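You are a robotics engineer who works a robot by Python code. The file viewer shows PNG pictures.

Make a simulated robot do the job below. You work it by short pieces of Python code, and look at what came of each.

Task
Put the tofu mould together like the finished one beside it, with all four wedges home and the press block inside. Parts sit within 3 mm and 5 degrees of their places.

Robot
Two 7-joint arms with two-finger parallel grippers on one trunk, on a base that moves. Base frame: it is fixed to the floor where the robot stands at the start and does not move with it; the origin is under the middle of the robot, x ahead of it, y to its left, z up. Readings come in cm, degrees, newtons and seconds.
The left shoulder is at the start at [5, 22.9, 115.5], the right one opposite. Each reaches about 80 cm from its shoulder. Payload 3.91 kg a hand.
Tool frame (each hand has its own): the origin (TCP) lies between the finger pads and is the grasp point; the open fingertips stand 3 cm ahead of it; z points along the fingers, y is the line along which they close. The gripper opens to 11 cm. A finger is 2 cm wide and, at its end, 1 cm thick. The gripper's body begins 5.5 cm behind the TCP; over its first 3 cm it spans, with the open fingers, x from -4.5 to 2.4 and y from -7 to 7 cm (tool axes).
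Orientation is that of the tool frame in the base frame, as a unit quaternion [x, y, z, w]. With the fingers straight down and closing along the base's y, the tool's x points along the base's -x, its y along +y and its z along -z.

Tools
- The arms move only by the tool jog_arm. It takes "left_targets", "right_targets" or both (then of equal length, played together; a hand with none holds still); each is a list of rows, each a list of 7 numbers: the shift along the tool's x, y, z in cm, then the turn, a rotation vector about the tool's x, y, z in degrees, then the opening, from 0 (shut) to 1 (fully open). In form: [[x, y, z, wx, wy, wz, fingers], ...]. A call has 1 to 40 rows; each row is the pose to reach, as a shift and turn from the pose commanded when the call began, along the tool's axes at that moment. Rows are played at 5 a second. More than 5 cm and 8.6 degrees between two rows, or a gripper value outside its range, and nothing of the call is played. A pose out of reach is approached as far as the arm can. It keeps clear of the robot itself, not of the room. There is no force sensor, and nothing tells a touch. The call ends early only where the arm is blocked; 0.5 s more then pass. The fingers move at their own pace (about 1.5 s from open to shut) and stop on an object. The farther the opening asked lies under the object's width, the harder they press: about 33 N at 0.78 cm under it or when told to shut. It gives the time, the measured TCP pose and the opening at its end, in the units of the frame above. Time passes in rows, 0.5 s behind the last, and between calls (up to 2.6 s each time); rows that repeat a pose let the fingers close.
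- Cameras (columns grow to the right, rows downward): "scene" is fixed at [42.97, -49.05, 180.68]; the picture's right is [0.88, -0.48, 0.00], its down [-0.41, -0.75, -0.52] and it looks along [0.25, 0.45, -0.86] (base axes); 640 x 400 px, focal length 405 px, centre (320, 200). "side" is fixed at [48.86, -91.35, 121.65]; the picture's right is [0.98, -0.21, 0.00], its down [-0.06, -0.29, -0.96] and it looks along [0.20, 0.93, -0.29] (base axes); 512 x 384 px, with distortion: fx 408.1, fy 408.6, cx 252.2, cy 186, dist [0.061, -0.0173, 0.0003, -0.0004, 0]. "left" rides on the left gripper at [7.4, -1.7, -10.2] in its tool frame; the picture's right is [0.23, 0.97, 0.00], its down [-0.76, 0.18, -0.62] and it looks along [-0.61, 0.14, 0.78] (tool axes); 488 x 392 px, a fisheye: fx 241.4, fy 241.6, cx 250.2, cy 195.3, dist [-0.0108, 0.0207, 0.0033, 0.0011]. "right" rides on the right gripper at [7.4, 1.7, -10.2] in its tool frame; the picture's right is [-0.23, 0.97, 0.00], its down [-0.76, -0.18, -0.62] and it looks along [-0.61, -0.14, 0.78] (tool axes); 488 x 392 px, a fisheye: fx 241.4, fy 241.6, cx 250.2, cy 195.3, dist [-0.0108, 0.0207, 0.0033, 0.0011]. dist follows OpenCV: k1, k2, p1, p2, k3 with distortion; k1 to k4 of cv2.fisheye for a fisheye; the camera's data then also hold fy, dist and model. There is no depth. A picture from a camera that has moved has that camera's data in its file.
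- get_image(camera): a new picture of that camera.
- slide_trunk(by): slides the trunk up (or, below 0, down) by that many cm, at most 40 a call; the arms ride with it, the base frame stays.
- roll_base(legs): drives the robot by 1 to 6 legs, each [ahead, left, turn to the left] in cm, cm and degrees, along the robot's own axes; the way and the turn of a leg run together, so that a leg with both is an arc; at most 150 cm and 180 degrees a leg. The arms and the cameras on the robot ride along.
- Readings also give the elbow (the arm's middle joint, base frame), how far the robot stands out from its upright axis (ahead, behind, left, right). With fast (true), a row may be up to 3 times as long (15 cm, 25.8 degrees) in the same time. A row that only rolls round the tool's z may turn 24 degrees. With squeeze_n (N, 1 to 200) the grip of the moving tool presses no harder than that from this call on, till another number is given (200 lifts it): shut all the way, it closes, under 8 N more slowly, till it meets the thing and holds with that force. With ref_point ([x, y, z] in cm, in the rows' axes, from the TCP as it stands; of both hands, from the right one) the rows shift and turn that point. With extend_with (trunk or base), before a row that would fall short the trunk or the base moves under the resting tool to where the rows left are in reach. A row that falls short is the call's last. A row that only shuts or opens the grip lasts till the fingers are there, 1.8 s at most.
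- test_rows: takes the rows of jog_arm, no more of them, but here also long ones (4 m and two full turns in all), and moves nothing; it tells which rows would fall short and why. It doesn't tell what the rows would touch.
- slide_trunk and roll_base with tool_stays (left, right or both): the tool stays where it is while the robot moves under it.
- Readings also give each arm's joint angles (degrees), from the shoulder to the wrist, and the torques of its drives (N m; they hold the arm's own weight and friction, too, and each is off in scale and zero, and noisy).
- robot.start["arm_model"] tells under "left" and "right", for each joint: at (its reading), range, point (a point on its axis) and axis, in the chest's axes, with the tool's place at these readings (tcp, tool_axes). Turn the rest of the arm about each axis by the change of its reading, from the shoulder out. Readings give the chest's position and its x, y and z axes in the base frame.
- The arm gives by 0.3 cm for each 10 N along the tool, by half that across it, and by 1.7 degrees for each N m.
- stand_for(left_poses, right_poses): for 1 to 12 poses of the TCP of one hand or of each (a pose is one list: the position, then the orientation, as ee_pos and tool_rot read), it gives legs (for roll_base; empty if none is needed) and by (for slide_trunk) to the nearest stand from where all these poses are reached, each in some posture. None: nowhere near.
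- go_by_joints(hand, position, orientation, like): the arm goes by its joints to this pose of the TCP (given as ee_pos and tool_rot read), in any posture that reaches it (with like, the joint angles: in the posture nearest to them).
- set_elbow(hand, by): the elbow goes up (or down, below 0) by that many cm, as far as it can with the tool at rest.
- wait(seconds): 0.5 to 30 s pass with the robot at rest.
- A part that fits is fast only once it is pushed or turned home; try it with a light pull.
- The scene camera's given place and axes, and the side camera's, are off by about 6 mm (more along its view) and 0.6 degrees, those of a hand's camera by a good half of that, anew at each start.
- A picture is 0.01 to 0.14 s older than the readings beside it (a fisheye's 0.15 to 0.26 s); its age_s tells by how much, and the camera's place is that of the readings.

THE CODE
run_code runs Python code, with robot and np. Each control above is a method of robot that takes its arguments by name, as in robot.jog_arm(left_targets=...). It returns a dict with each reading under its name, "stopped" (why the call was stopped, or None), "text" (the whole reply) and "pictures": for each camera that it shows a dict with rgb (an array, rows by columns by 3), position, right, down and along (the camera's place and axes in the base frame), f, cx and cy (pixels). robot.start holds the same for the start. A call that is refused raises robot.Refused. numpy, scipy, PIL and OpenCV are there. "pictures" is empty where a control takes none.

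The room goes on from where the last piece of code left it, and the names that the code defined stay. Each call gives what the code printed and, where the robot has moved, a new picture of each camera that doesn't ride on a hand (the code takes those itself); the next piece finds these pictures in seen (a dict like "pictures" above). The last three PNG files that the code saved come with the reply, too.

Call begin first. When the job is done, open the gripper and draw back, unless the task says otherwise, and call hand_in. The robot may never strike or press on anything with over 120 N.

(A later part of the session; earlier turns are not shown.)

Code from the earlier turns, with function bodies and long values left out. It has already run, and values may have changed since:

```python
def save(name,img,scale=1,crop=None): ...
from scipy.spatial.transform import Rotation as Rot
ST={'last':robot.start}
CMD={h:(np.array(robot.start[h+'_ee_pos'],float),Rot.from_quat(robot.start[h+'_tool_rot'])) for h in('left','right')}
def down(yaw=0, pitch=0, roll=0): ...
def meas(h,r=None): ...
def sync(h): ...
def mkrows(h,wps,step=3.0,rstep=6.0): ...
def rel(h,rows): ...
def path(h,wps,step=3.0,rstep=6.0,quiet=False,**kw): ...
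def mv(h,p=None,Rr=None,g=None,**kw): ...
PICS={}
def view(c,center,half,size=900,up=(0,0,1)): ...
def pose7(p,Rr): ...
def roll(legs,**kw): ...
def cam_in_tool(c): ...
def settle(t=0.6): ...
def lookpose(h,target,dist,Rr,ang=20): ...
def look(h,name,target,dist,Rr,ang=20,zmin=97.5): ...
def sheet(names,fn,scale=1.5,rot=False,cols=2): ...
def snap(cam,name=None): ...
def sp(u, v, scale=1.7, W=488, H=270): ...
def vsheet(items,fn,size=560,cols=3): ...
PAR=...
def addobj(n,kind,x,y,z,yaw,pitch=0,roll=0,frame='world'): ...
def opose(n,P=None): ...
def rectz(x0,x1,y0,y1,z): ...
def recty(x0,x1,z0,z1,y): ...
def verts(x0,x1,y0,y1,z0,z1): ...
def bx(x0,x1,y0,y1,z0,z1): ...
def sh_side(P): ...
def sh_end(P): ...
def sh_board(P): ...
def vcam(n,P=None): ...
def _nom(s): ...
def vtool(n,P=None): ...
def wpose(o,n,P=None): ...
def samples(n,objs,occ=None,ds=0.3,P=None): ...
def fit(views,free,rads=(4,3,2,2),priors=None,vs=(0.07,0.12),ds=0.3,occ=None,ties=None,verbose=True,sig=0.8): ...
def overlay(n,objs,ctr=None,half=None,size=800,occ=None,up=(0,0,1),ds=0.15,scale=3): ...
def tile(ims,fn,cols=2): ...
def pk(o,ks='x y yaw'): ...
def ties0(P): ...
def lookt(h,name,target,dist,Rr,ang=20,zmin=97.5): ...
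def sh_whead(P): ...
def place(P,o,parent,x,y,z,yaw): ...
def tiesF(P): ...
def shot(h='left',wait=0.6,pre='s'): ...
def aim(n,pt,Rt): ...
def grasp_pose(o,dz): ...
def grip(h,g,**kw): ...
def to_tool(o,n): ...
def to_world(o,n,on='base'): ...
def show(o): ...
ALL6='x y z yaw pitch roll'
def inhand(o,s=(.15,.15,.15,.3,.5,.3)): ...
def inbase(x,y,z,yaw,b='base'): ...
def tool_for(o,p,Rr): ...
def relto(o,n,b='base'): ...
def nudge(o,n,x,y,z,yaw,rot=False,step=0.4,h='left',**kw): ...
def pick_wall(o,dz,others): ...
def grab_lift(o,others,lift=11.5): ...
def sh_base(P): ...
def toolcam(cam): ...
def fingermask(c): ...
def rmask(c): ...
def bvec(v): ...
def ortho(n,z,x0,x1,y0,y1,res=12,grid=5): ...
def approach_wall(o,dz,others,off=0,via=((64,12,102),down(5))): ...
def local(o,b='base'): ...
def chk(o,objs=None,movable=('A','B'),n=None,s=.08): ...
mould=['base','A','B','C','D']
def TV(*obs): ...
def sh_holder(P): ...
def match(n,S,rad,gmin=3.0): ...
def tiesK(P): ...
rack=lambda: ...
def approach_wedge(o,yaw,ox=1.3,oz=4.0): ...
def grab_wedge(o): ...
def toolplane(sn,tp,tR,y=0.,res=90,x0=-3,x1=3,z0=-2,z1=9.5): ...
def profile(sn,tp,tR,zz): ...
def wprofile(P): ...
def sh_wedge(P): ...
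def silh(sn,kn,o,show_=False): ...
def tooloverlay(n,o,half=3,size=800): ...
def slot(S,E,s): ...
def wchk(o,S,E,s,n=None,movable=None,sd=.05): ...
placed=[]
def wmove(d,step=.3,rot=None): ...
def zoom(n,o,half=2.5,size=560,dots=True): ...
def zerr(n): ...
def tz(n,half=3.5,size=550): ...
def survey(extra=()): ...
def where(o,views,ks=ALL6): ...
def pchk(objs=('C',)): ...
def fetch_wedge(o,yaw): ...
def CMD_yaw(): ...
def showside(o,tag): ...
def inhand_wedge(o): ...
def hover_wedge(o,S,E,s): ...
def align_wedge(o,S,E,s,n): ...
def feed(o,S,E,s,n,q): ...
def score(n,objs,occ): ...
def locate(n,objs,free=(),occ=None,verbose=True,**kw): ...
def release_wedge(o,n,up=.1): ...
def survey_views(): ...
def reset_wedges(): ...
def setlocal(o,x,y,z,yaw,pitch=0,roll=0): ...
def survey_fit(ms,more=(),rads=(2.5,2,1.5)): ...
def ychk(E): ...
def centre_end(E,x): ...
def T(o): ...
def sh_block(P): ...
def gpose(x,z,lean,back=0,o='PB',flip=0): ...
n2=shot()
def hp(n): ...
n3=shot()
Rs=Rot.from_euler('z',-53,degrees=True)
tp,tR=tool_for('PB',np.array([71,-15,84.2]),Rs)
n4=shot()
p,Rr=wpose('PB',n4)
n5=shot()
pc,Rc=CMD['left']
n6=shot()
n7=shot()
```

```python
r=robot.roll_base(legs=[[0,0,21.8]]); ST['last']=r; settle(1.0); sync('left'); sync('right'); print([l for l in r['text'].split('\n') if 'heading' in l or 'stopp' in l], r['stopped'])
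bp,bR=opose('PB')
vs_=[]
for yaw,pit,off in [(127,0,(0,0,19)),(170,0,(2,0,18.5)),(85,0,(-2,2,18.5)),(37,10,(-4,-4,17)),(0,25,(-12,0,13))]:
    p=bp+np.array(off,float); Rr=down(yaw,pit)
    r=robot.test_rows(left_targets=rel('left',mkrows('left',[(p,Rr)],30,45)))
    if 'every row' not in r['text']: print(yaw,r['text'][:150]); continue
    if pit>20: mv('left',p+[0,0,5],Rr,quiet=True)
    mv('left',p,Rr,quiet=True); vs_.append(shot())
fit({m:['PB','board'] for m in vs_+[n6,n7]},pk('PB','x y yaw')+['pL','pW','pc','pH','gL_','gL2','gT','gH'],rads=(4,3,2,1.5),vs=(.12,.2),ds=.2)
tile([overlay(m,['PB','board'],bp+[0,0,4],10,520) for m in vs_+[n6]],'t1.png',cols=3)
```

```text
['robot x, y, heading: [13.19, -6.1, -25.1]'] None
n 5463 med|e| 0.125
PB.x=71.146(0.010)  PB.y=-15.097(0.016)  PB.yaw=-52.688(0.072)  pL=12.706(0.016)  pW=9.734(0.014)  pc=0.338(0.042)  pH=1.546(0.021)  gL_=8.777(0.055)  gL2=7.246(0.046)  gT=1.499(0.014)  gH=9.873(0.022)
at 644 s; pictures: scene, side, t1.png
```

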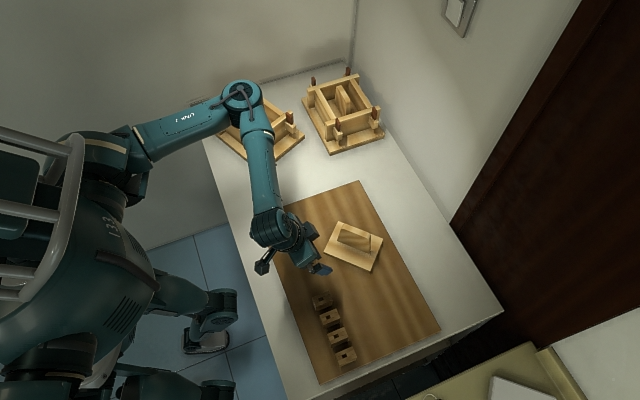

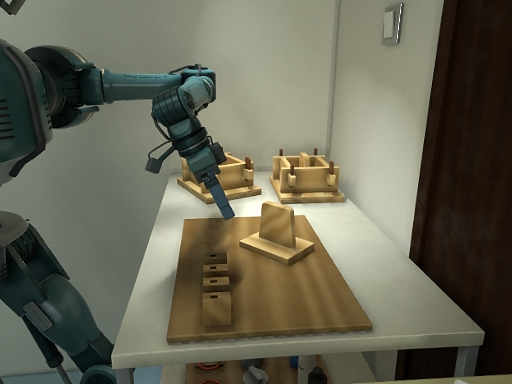

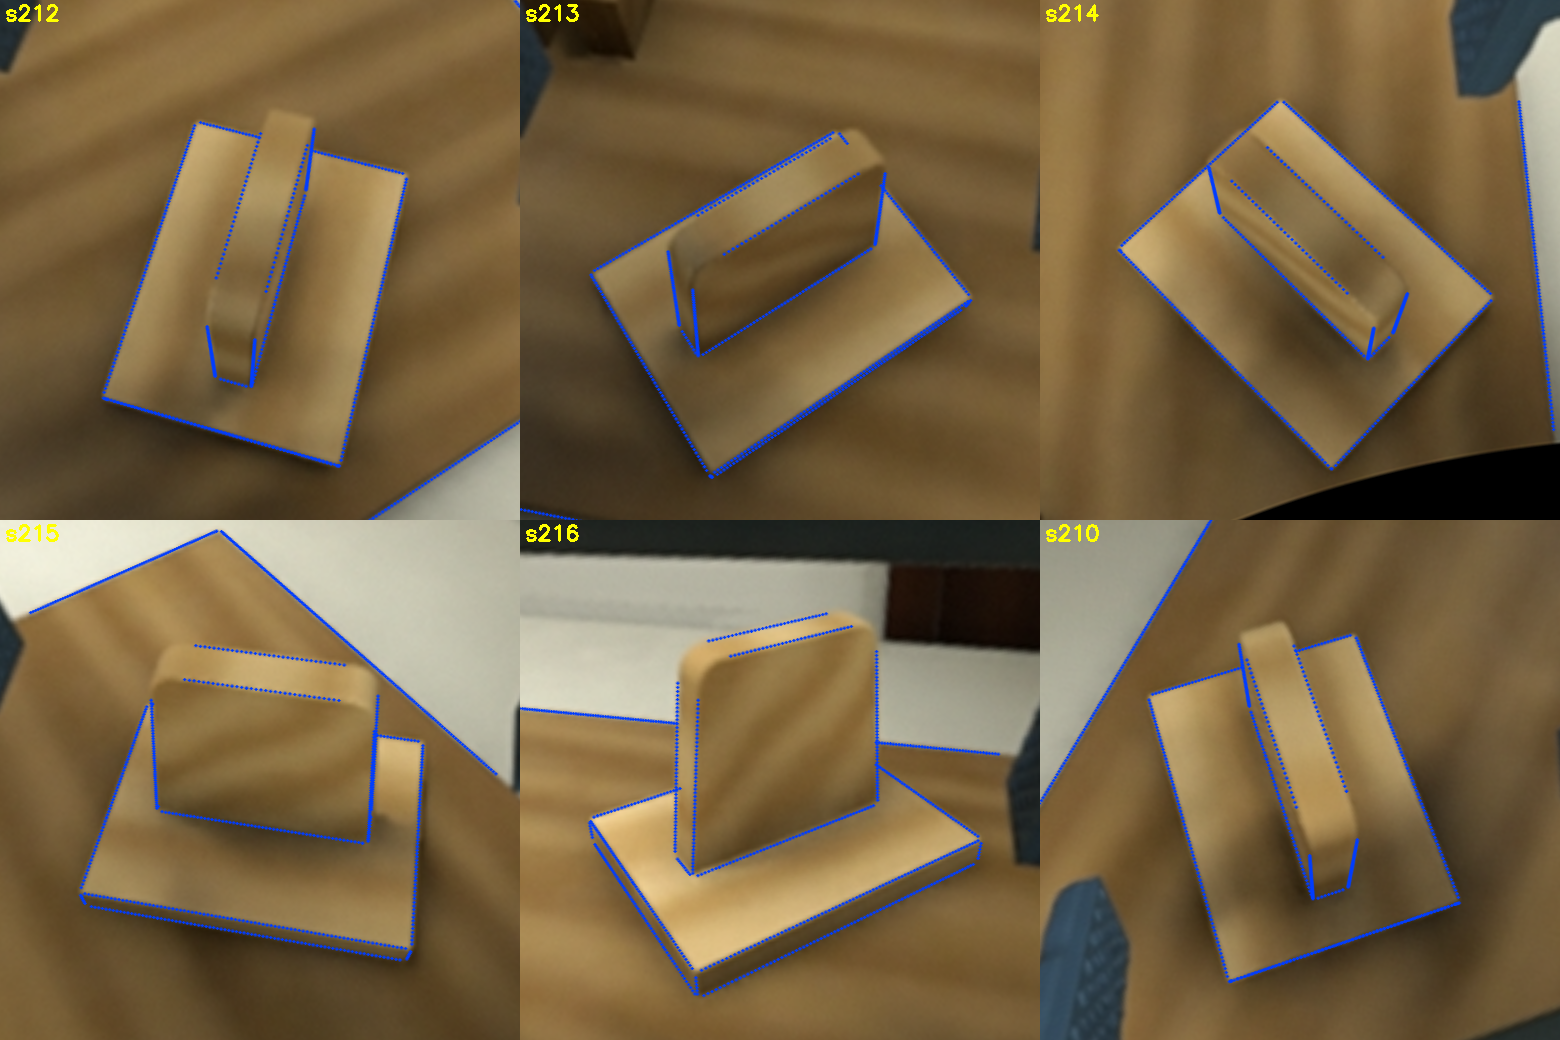

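```python
pc,Rc=CMD['left']
path('left',[(pc+[0,0,9],Rc,1.),(np.array([64,5,106.]),down(70,5),1.)],quiet=True)
ms=survey_views(); survey_fit(ms)
cm=opose('base')[0]+[0,0,4]
tile([overlay(m,mould+placed,cm,14,520) for m in ms],'t1.png',cols=3)
```

```text
base world [ 64.844  32.427  83.824 108.249   0.      0.   ]
A [-0.22  5.88 -0.58  0.01  0.01  0.2 ]
B [-0.06 -5.82 -0.57  0.11 -0.13 -0.12]
C [  7.32   0.12  -0.01 -89.88  -0.02  -0.07]
D [ -7.31   0.06  -0.02 -89.89  -0.11   0.72]
K0 [  -8.27   -5.81    5.82 -179.86    0.07   -0.67]
K1 [ 8.16 -5.76  5.94  0.14  0.06 -0.45]
K2 [ 8.17  5.93  5.82 -0.02  0.23  0.46]
K3 [ -8.23   5.78   5.89 179.98   0.1    0.55]
at 668 s; pictures: scene, side, t1.png
```

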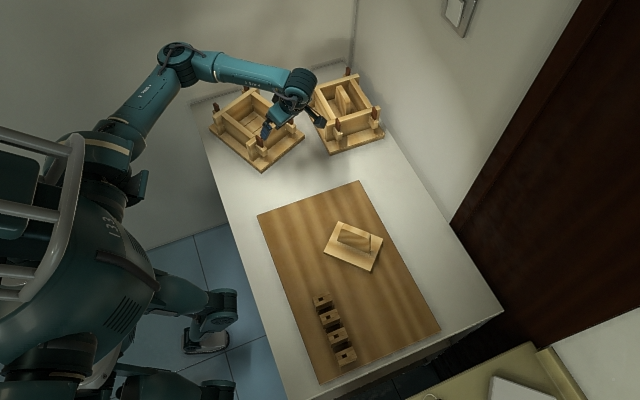

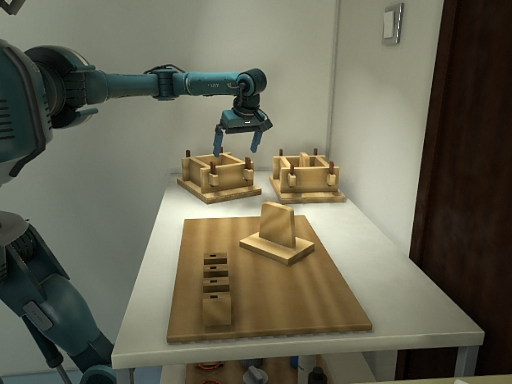

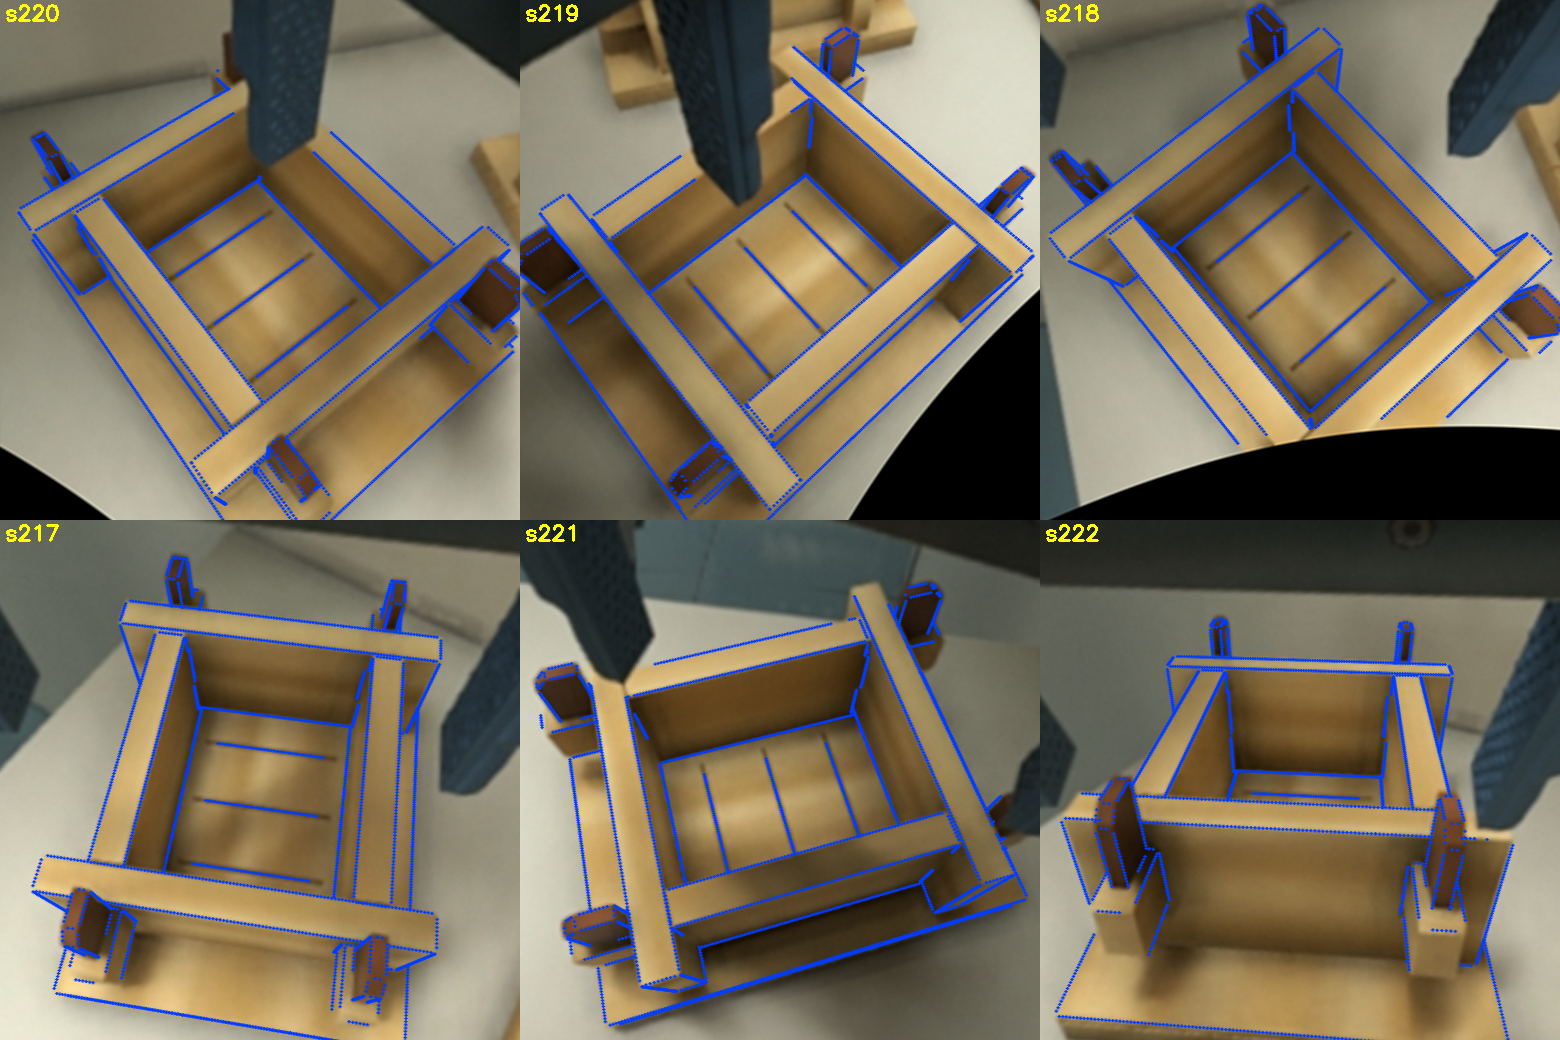

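```python
PAR['PB.yaw']+=180   # the block is symmetric: use the hand's heading
pc,Rc=CMD['left']; LEAN=0; GX,GZ=0,7.6
def gpose(x,z,back=0):
    p,Rb=opose('PB'); Rt=Rb*down(0,0); return p+Rb.apply([x,0,z])-Rt.apply([0,0,back]),Rt
def hp(n):
    p,Rr=wpose('PB',n); tp,tR=vtool(n); q=tR.inv().apply(p+Rr.apply([GX,0,GZ])-tp); e=(tR.inv()*Rr*down(0,0)).as_rotvec(degrees=True); print('handle pt in tool',q,e); return q,e
a=gpose(GX,GZ,8)
path('left',[(pc+[0,0,7],Rc,1.),(a[0]+[0,0,6],a[1],.6),(a[0],a[1],.6)],quiet=True)
n1=shot(); locate(n1,['PB','board']); q,e=hp(n1)
save('t1.png',overlay(n1,['PB','board']))
```

```text
n 454 med|e| 0.137

s223 true tcp [ 71.299 -14.983  98.638] minus cmd [0.153 0.113 0.038] [-0.03  0.32  0.24]
handle pt in tool [0.021 0.153 8.039] [0.269 0.172 0.235]
at 672 s; pictures: scene, side, t1.png
```

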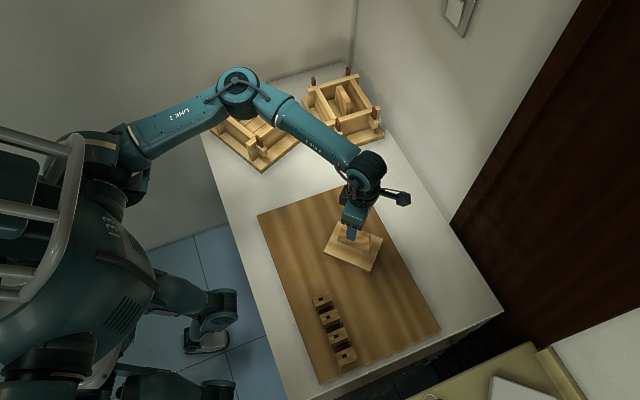

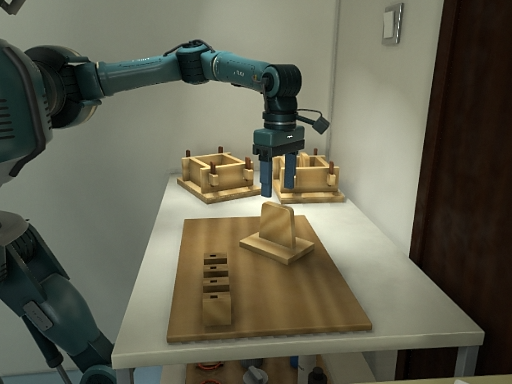

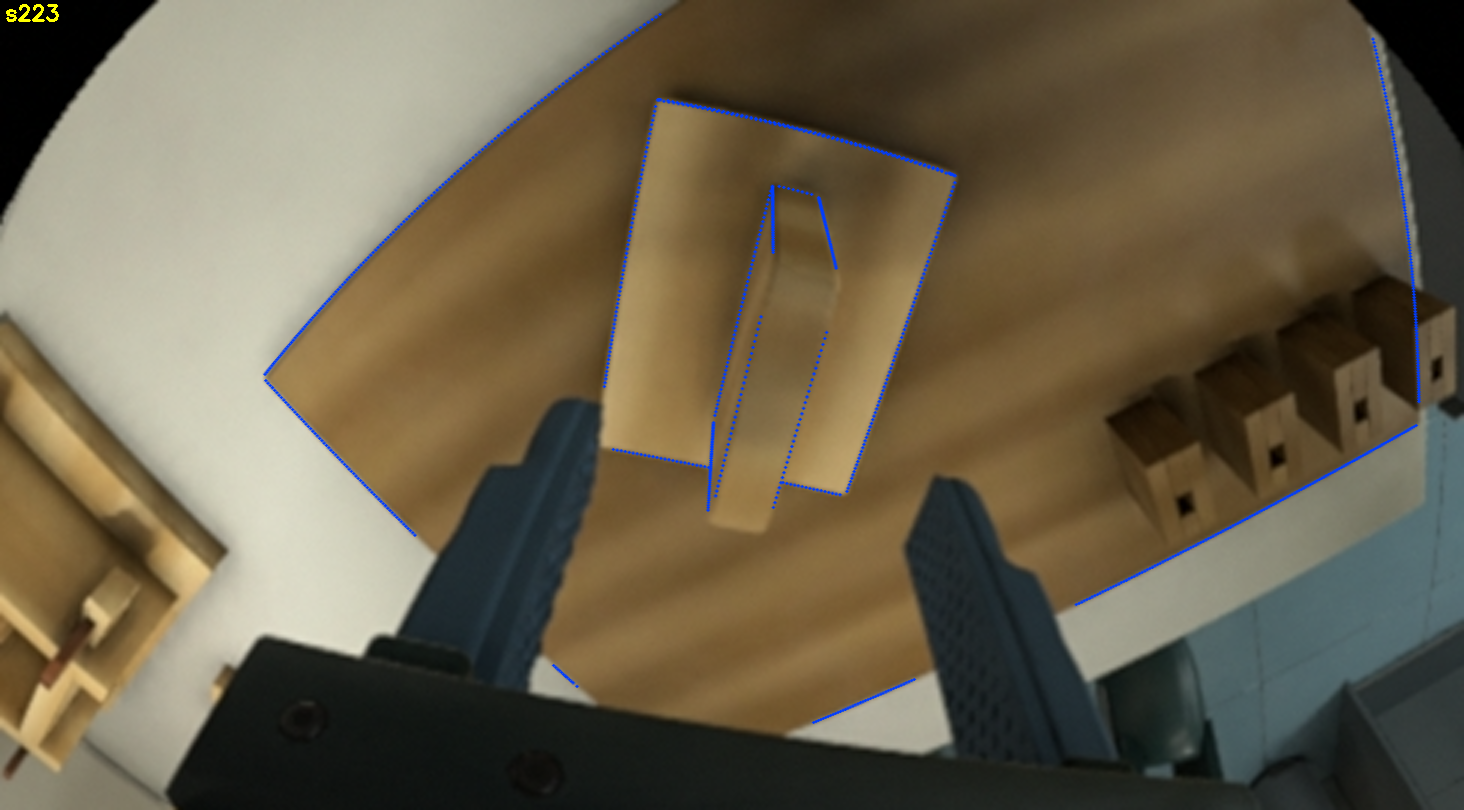

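```python
pc,Rc=CMD['left']
mv('left',pc+Rc.apply([0,.08,8.0]),g=.42,step=1.2)
n2=shot(); locate(n2,['PB','board']); q,e=hp(n2)
assert abs(q[1])<.3 and abs(q[2])<.5
mv('left',g=.22,quiet=True); grip('left',0.); n3=shot()
to_tool('PB',n2); show('PB')
pc,Rc=CMD['left']; mv('left',pc+[0,0,1.2],step=.4,quiet=True); mv('left',pc+[0,0,7],step=1.5,quiet=True)
n4=shot()
fit({n4:['PB']},pk('PB',ALL6),rads=(3,2,1.5),vs=None,ds=.12,priors={k:(PAR[k],.08 if k[-2]=='.' else .4) for k in pk('PB',ALL6)})
tile([overlay(n2,['PB'])[::,300:1250],overlay(n4,['PB'])[::,300:1250]],'t1.png',cols=2)
```

```text
left t 674.0 pos [ 70.96 -15.12  90.52] err [-0.123  0.025 -0.08 ] roterr [-0.    0.26 -0.03] open 4.62 J [94.6, 24.7, -108.9, 69.4, -79.6, 75.8, 14.7] elb [58.35, 11.15, 116.61] stopped None
n 289 med|e| 0.13

s224 true tcp [ 71.148 -15.173  90.517] minus cmd [ 0.066 -0.028 -0.083] [0.04 0.26 0.1 ]
handle pt in tool [-0.062 -0.045 -0.083] [0.18 0.19 0.1 ]
left t 675.9 pos [ 70.99 -15.09  90.55] err [-0.093  0.055 -0.05 ] roterr [ 0.1   0.21 -0.03] open 1.59 J [94.6, 24.8, -108.9, 69.5, -79.7, 75.9, 14.7] elb [58.35, 11.15, 116.61] stopped None
PB tool [  -0.037   -0.069    7.517 -179.899   -0.19   179.819]
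n 300 med|e| 0.224
PB.x=0.026(0.025)  PB.y=0.029(0.008)  PB.z=7.575(0.024)  PB.yaw=-179.865(0.138)  PB.pitch=0.060(0.274)  PB.roll=179.904(0.188)
at 679 s; pictures: scene, side, t1.png
```

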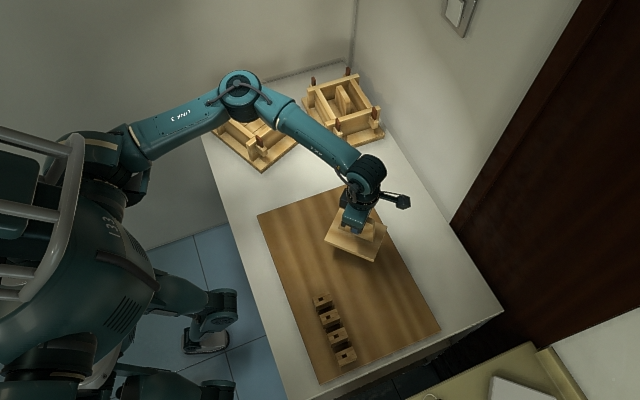

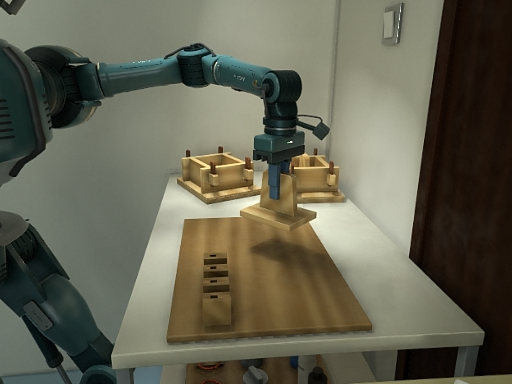

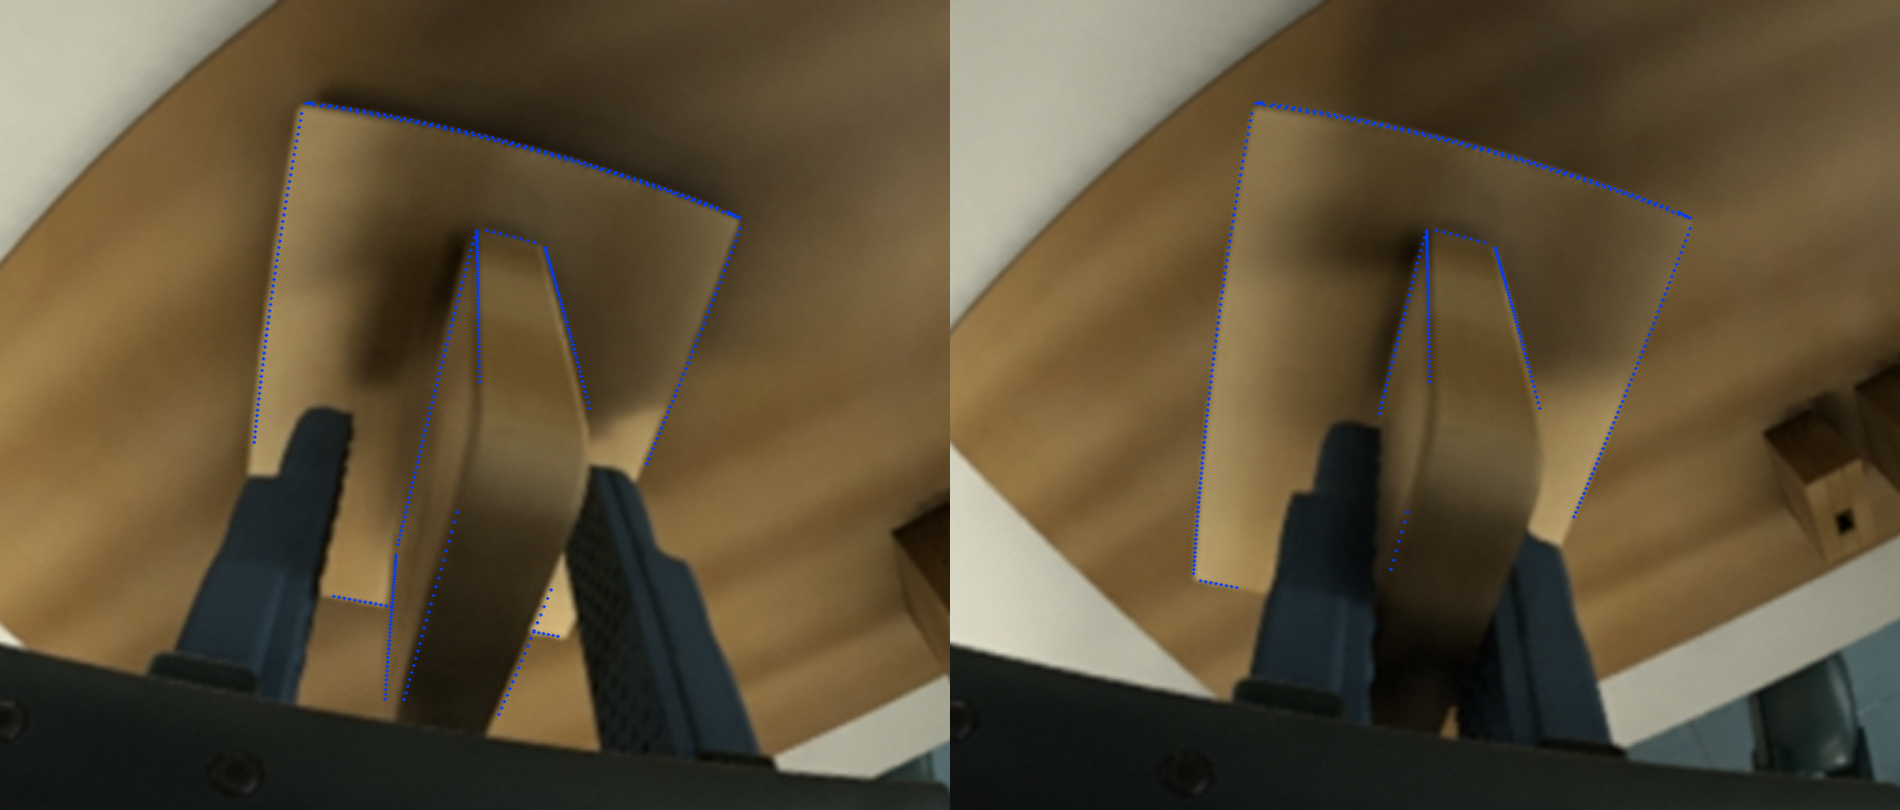

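```python
tp,tR=tool_for('PB',*inbase(0,.02,12.8,0)); pc,Rc=CMD['left']
path('left',[(np.r_[pc[:2],tp[2]+1],Rc,0.),(tp+[0,0,1],tR,0.),(tp,tR,0.)],step=2)
def pchk():
    n=shot(); locate(n,mould+placed,occ=mould+placed+['PB'],verbose=False); q,e=relto('PB',n); print(n,'block in base',q.round(2),e.round(2),' true-cmd',(vtool(n)[0]-CMD['left'][0]).round(2)); return n,q,e
n,q,e=pchk()
tp,tR=tool_for('PB',*inbase(0,.02,10.3,0)); mv('left',tp,tR,step=.8,quiet=True)
n_,q,e=pchk()
save('t1.png',overlay(n_,mould+placed+['PB']))
```

```text
left t 685.6 pos [ 64.88  32.4  104.15] err [ 0.026 -0.066 -0.048] roterr [0.2  0.27 0.33] open 1.57 J [118.1, 98.3, -98.6, 97.1, -91.6, 109.9, -47.7] elb [38.01, 41.82, 113.0] stopped None
s227 block in base [-0.1  -0.01 12.7 ] [ 0.19  0.07 -0.08]  true-cmd [ 0.05 -0.08 -0.1 ]
s228 block in base [-0.14  0.03 10.11] [ 0.03 -0.01 -0.  ]  true-cmd [ 0.03 -0.14 -0.19]
at 688 s; pictures: scene, side, t1.png
```

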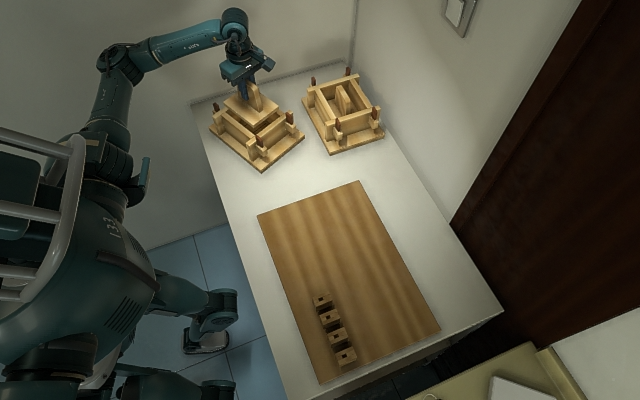

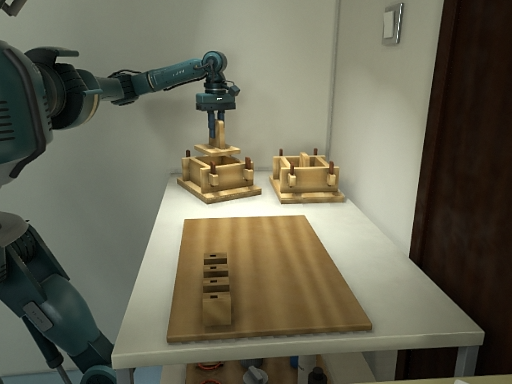

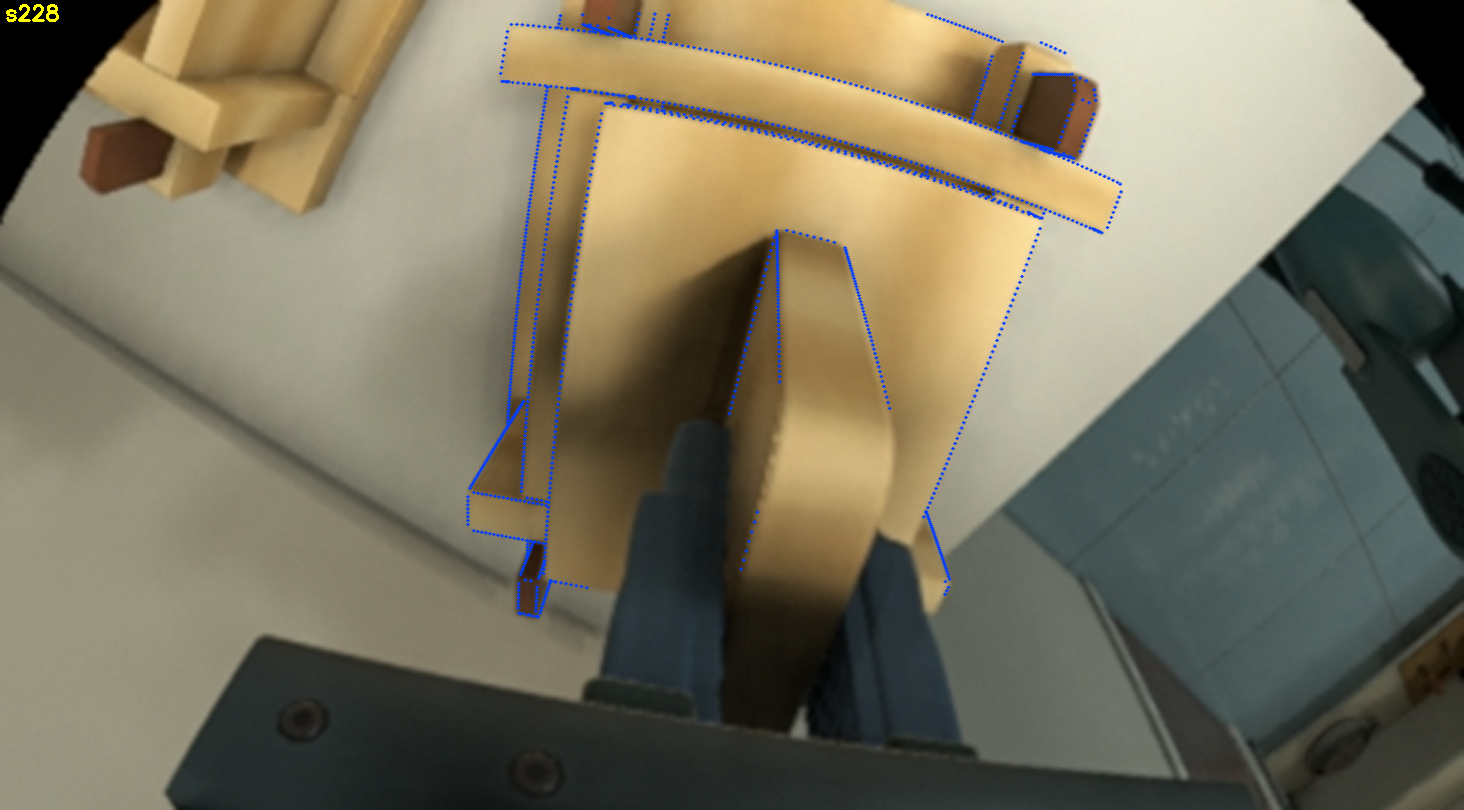

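```python
wmove([.1,0,-2.1],step=.5); n_,q,e=pchk()
save('t1.png',overlay(n_,mould+placed+['PB'])); save('t2.png',PICS[n_]['rgb'],5,crop=None) if False else None
```

```text
s229 block in base [-0.02 -0.01  7.99] [ 0.04 -0.09 -0.06]  true-cmd [ 0.06 -0.12 -0.21]
at 690 s; pictures: scene, side, t1.png
```

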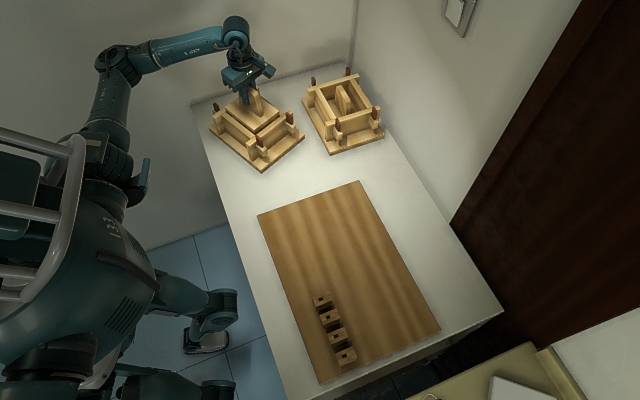

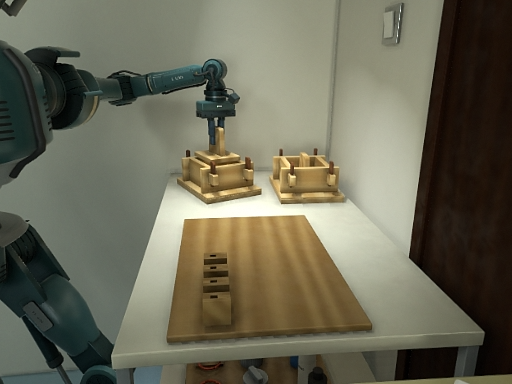

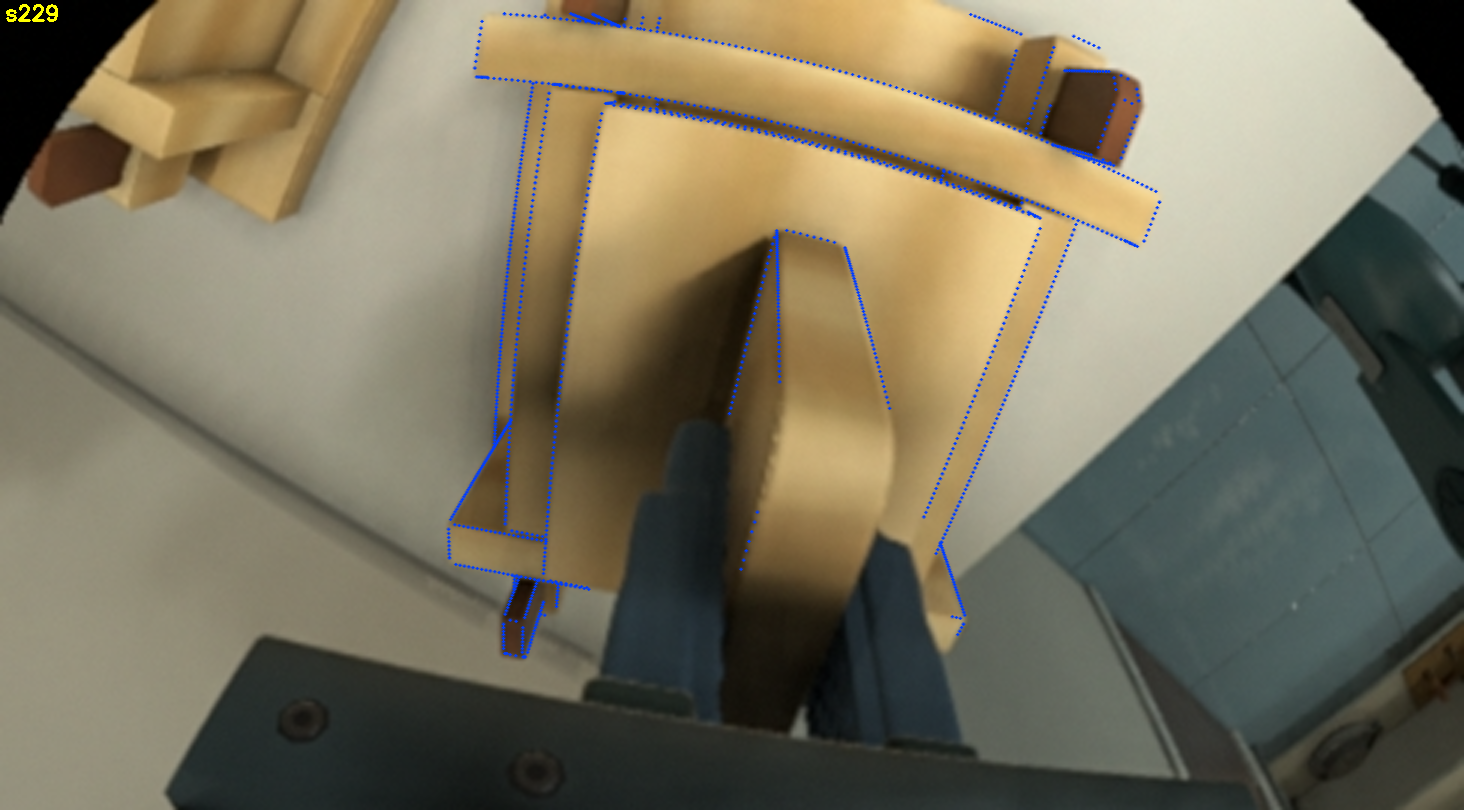

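```python
def zlag(): return meas('left')[0][2]-CMD['left'][0][2]
z0=zlag(); print(z0)
wmove([0,.02,-.9],step=.2); n_,q,e=pchk(); print('lag',zlag()-z0)
if zlag()-z0<.15:
    wmove([0,0,-1.1],step=.25); n_,q,e=pchk(); print('lag',zlag()-z0)
save('t1.png',overlay(n_,mould+placed+['PB'])); save('t2.png',PICS[n_]['rgb'][:240,110:430],4)
```

```text
-0.11849926641912134
s230 block in base [-0.07  0.03  7.16] [ 0.08 -0.04  0.03]  true-cmd [ 0.07 -0.16 -0.14]
lag 0.10999999999999943
s231 block in base [-0.13  0.05  6.03] [ 0.06 -0.1   0.01]  true-cmd [ 0.07 -0.24 -0.17]
lag 0.0799999999999983
at 694 s; pictures: scene, side, t1.png, t2.png
```

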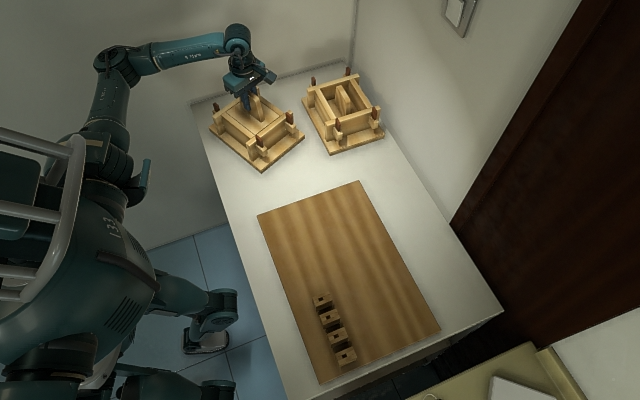

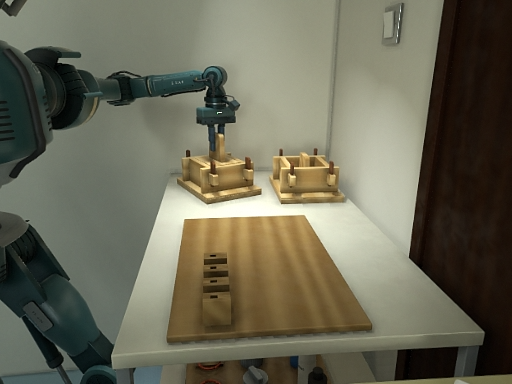

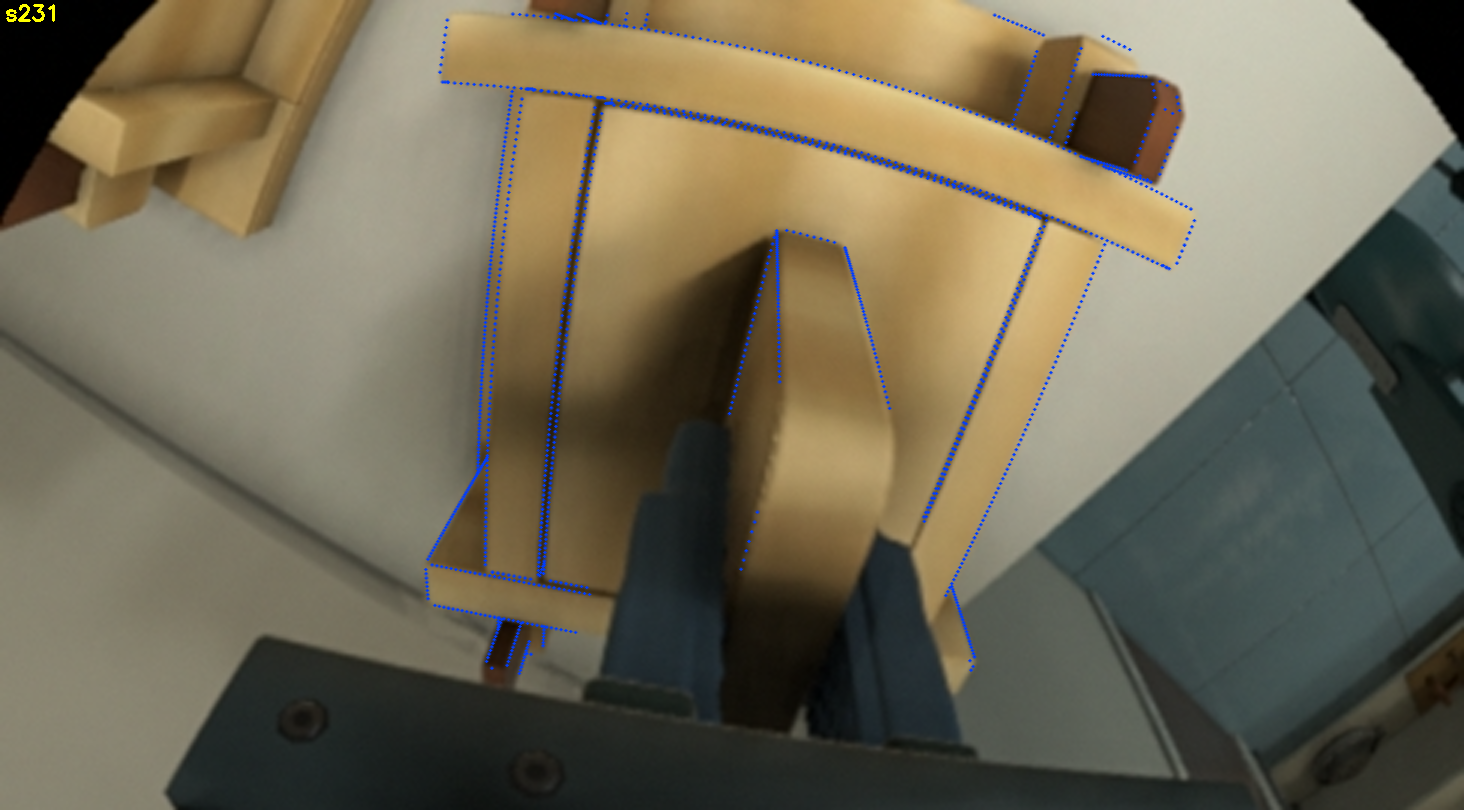

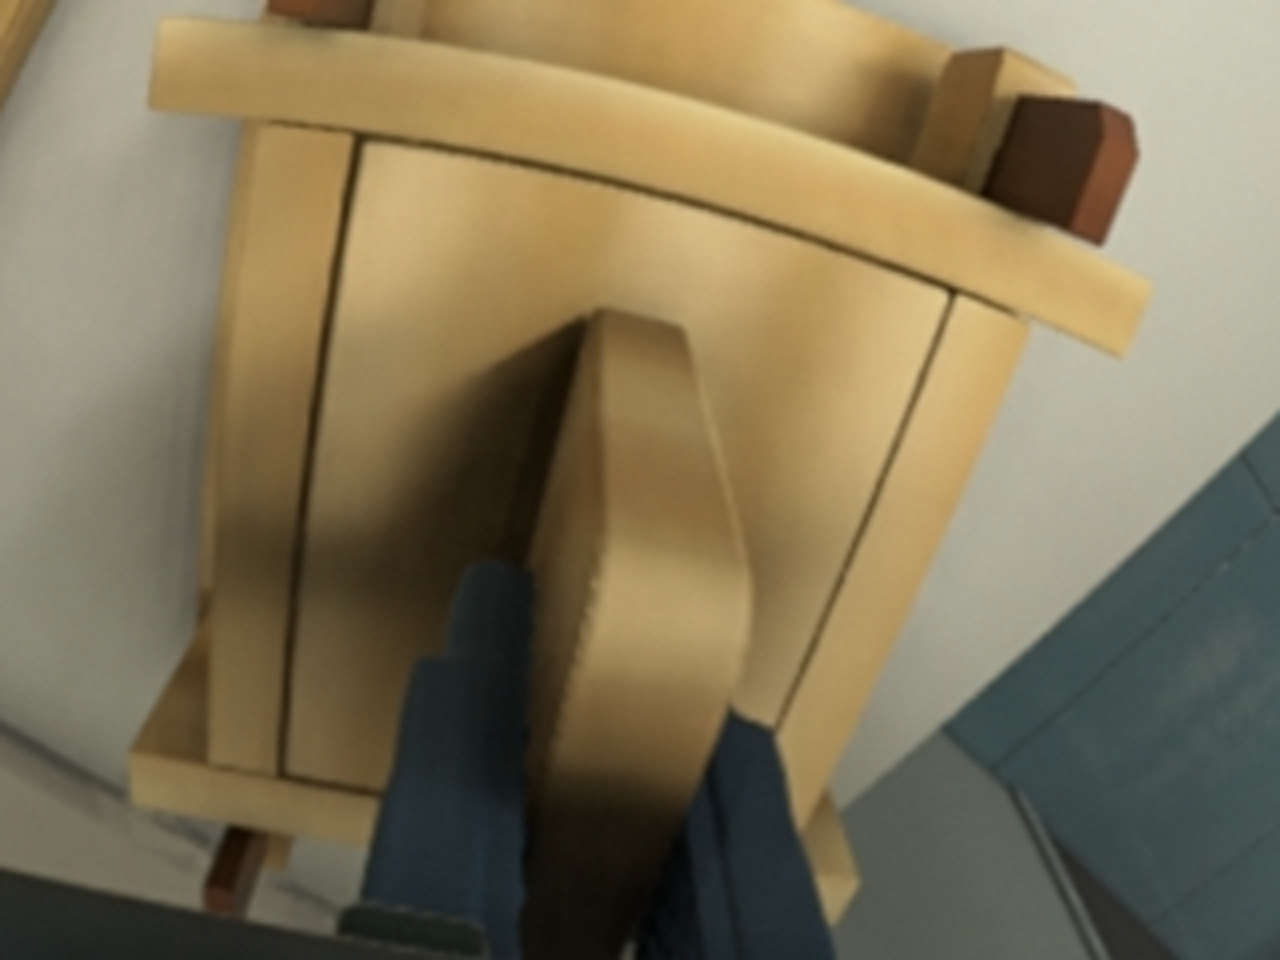

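```python
for zt in (4.5,3.0,1.7,0.6):
    dx=float(np.clip(-.5*q[0],-.07,.07)); dy=float(np.clip(.5*(.02-q[1]),-.06,.06))
    wmove([dx,dy,zt-q[2]],step=.3); n_,q,e=pchk(); print('lag',round(zlag()-z0,2))
    if zlag()-z0>.22 or abs(q[0])>.22 or abs(q[1])>.2: break
save('t1.png',overlay(n_,mould+placed+['PB']))
```

```text
s232 block in base [0.07 0.06 4.5 ] [ 0.04 -0.08 -0.09]  true-cmd [-0.01 -0.12 -0.17]
lag 0.13
s233 block in base [ 0.02 -0.05  2.99] [ 0.04 -0.06 -0.1 ]  true-cmd [ 0.07 -0.1  -0.18]
lag -0.02
s234 block in base [ 0.   -0.01  1.68] [ 0.04 -0.05 -0.08]  true-cmd [ 0.07 -0.1  -0.2 ]
lag 0.05
s235 block in base [0.01 0.02 0.58] [ 0.05 -0.08 -0.01]  true-cmd [ 0.07 -0.1  -0.22]
lag 0.07
at 702 s; pictures: scene, side, t1.png
```

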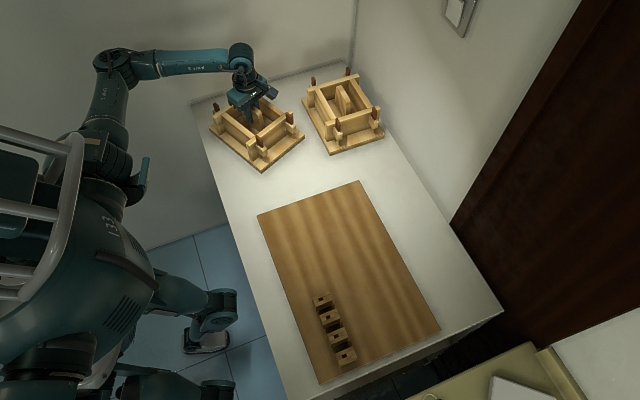

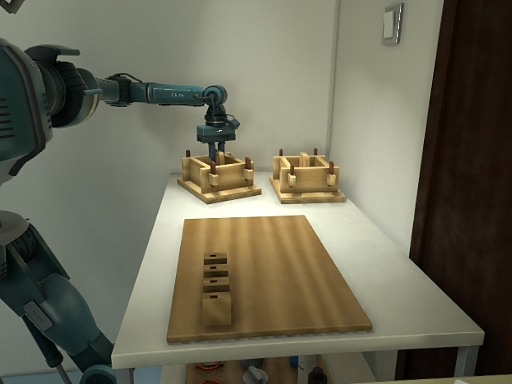

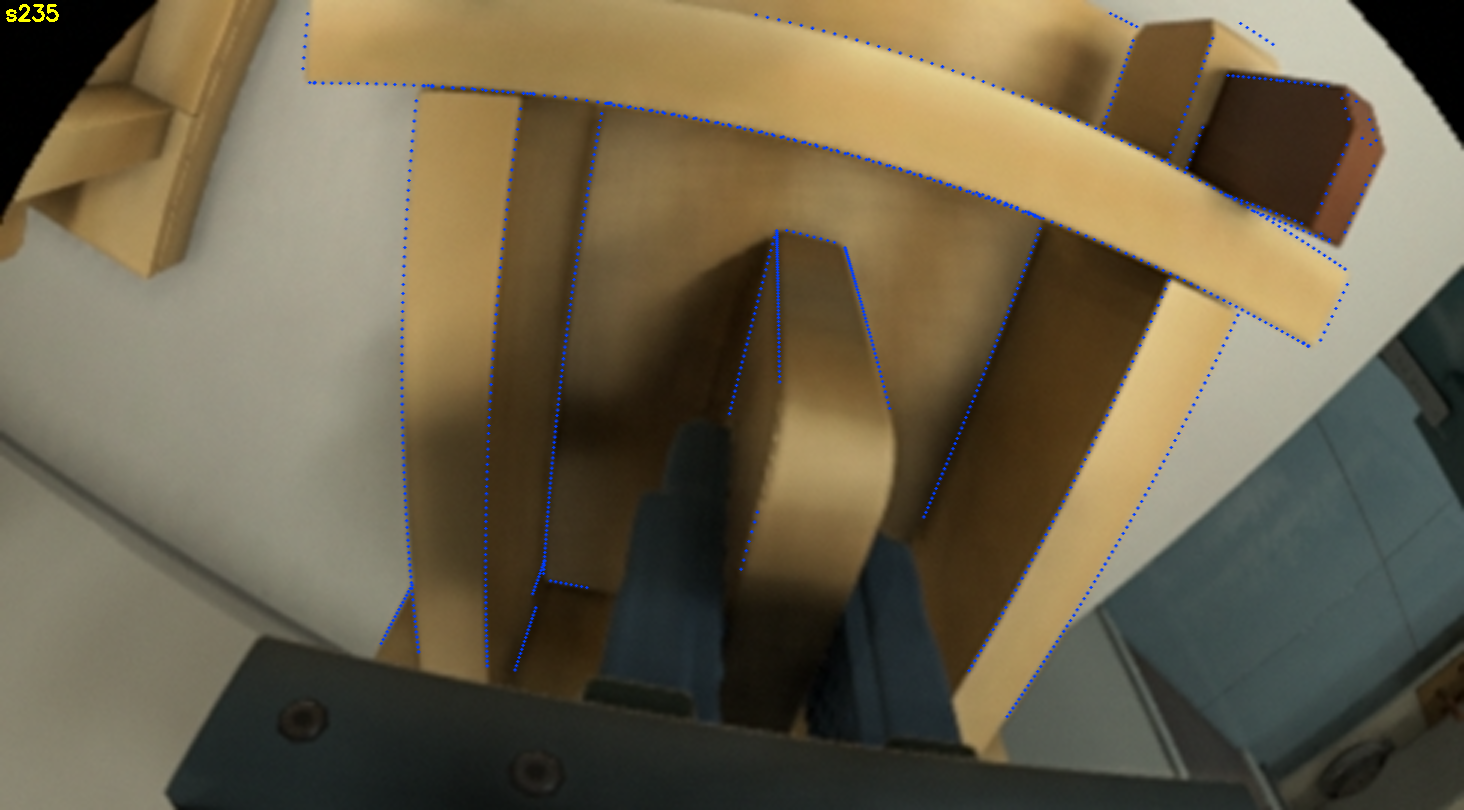

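```python
wmove([0,0,-.45],step=.15); n_,q,e=pchk(); print('lag',round(zlag()-z0,2))
wmove([0,0,-.28],step=.1); n_,q,e=pchk(); print('lag',round(zlag()-z0,2))
```

```text
s236 block in base [ 0.   -0.02  0.15] [ 0.04 -0.08 -0.21]  true-cmd [ 0.08 -0.11 -0.2 ]
lag -0.05
s237 block in base [-0.   -0.03 -0.13] [ 0.05 -0.01 -0.12]  true-cmd [ 0.1  -0.09 -0.2 ]
lag -0.02
at 704 s; pictures: scene, side
```

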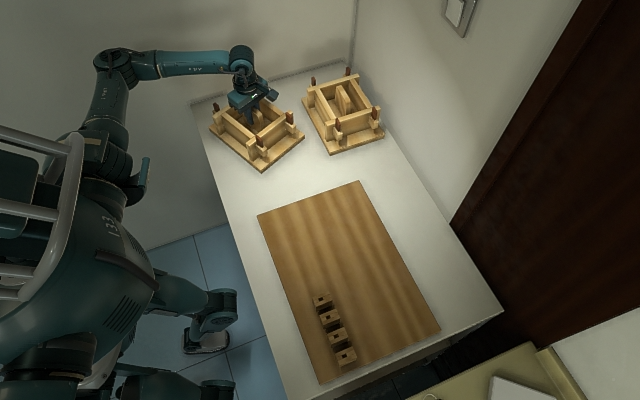

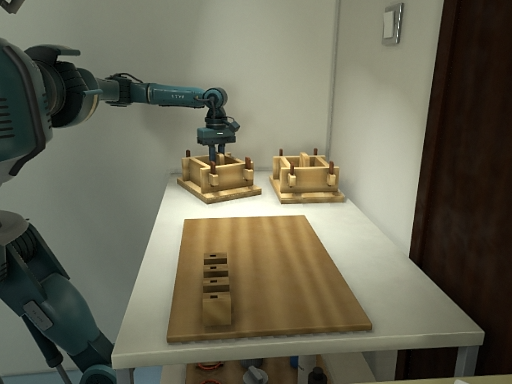

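```python
for i in range(3):
    qz=q[2]; wmove([0,0,-.15],step=.08); n_,q,e=pchk(); print('lag',round(zlag()-z0,2),'moved',round(qz-q[2],2))
    if qz-q[2]<.07: break
```

```text
s238 block in base [ 0.   -0.04 -0.21] [ 0.11 -0.2  -0.18]  true-cmd [ 0.11 -0.11 -0.13]
lag 0.1 moved 0.08
s239 block in base [ 0.   -0.04 -0.21] [ 0.1  -0.21 -0.19]  true-cmd [ 0.11 -0.11  0.02]
lag 0.25 moved 0.0
at 707 s; pictures: scene, side
```

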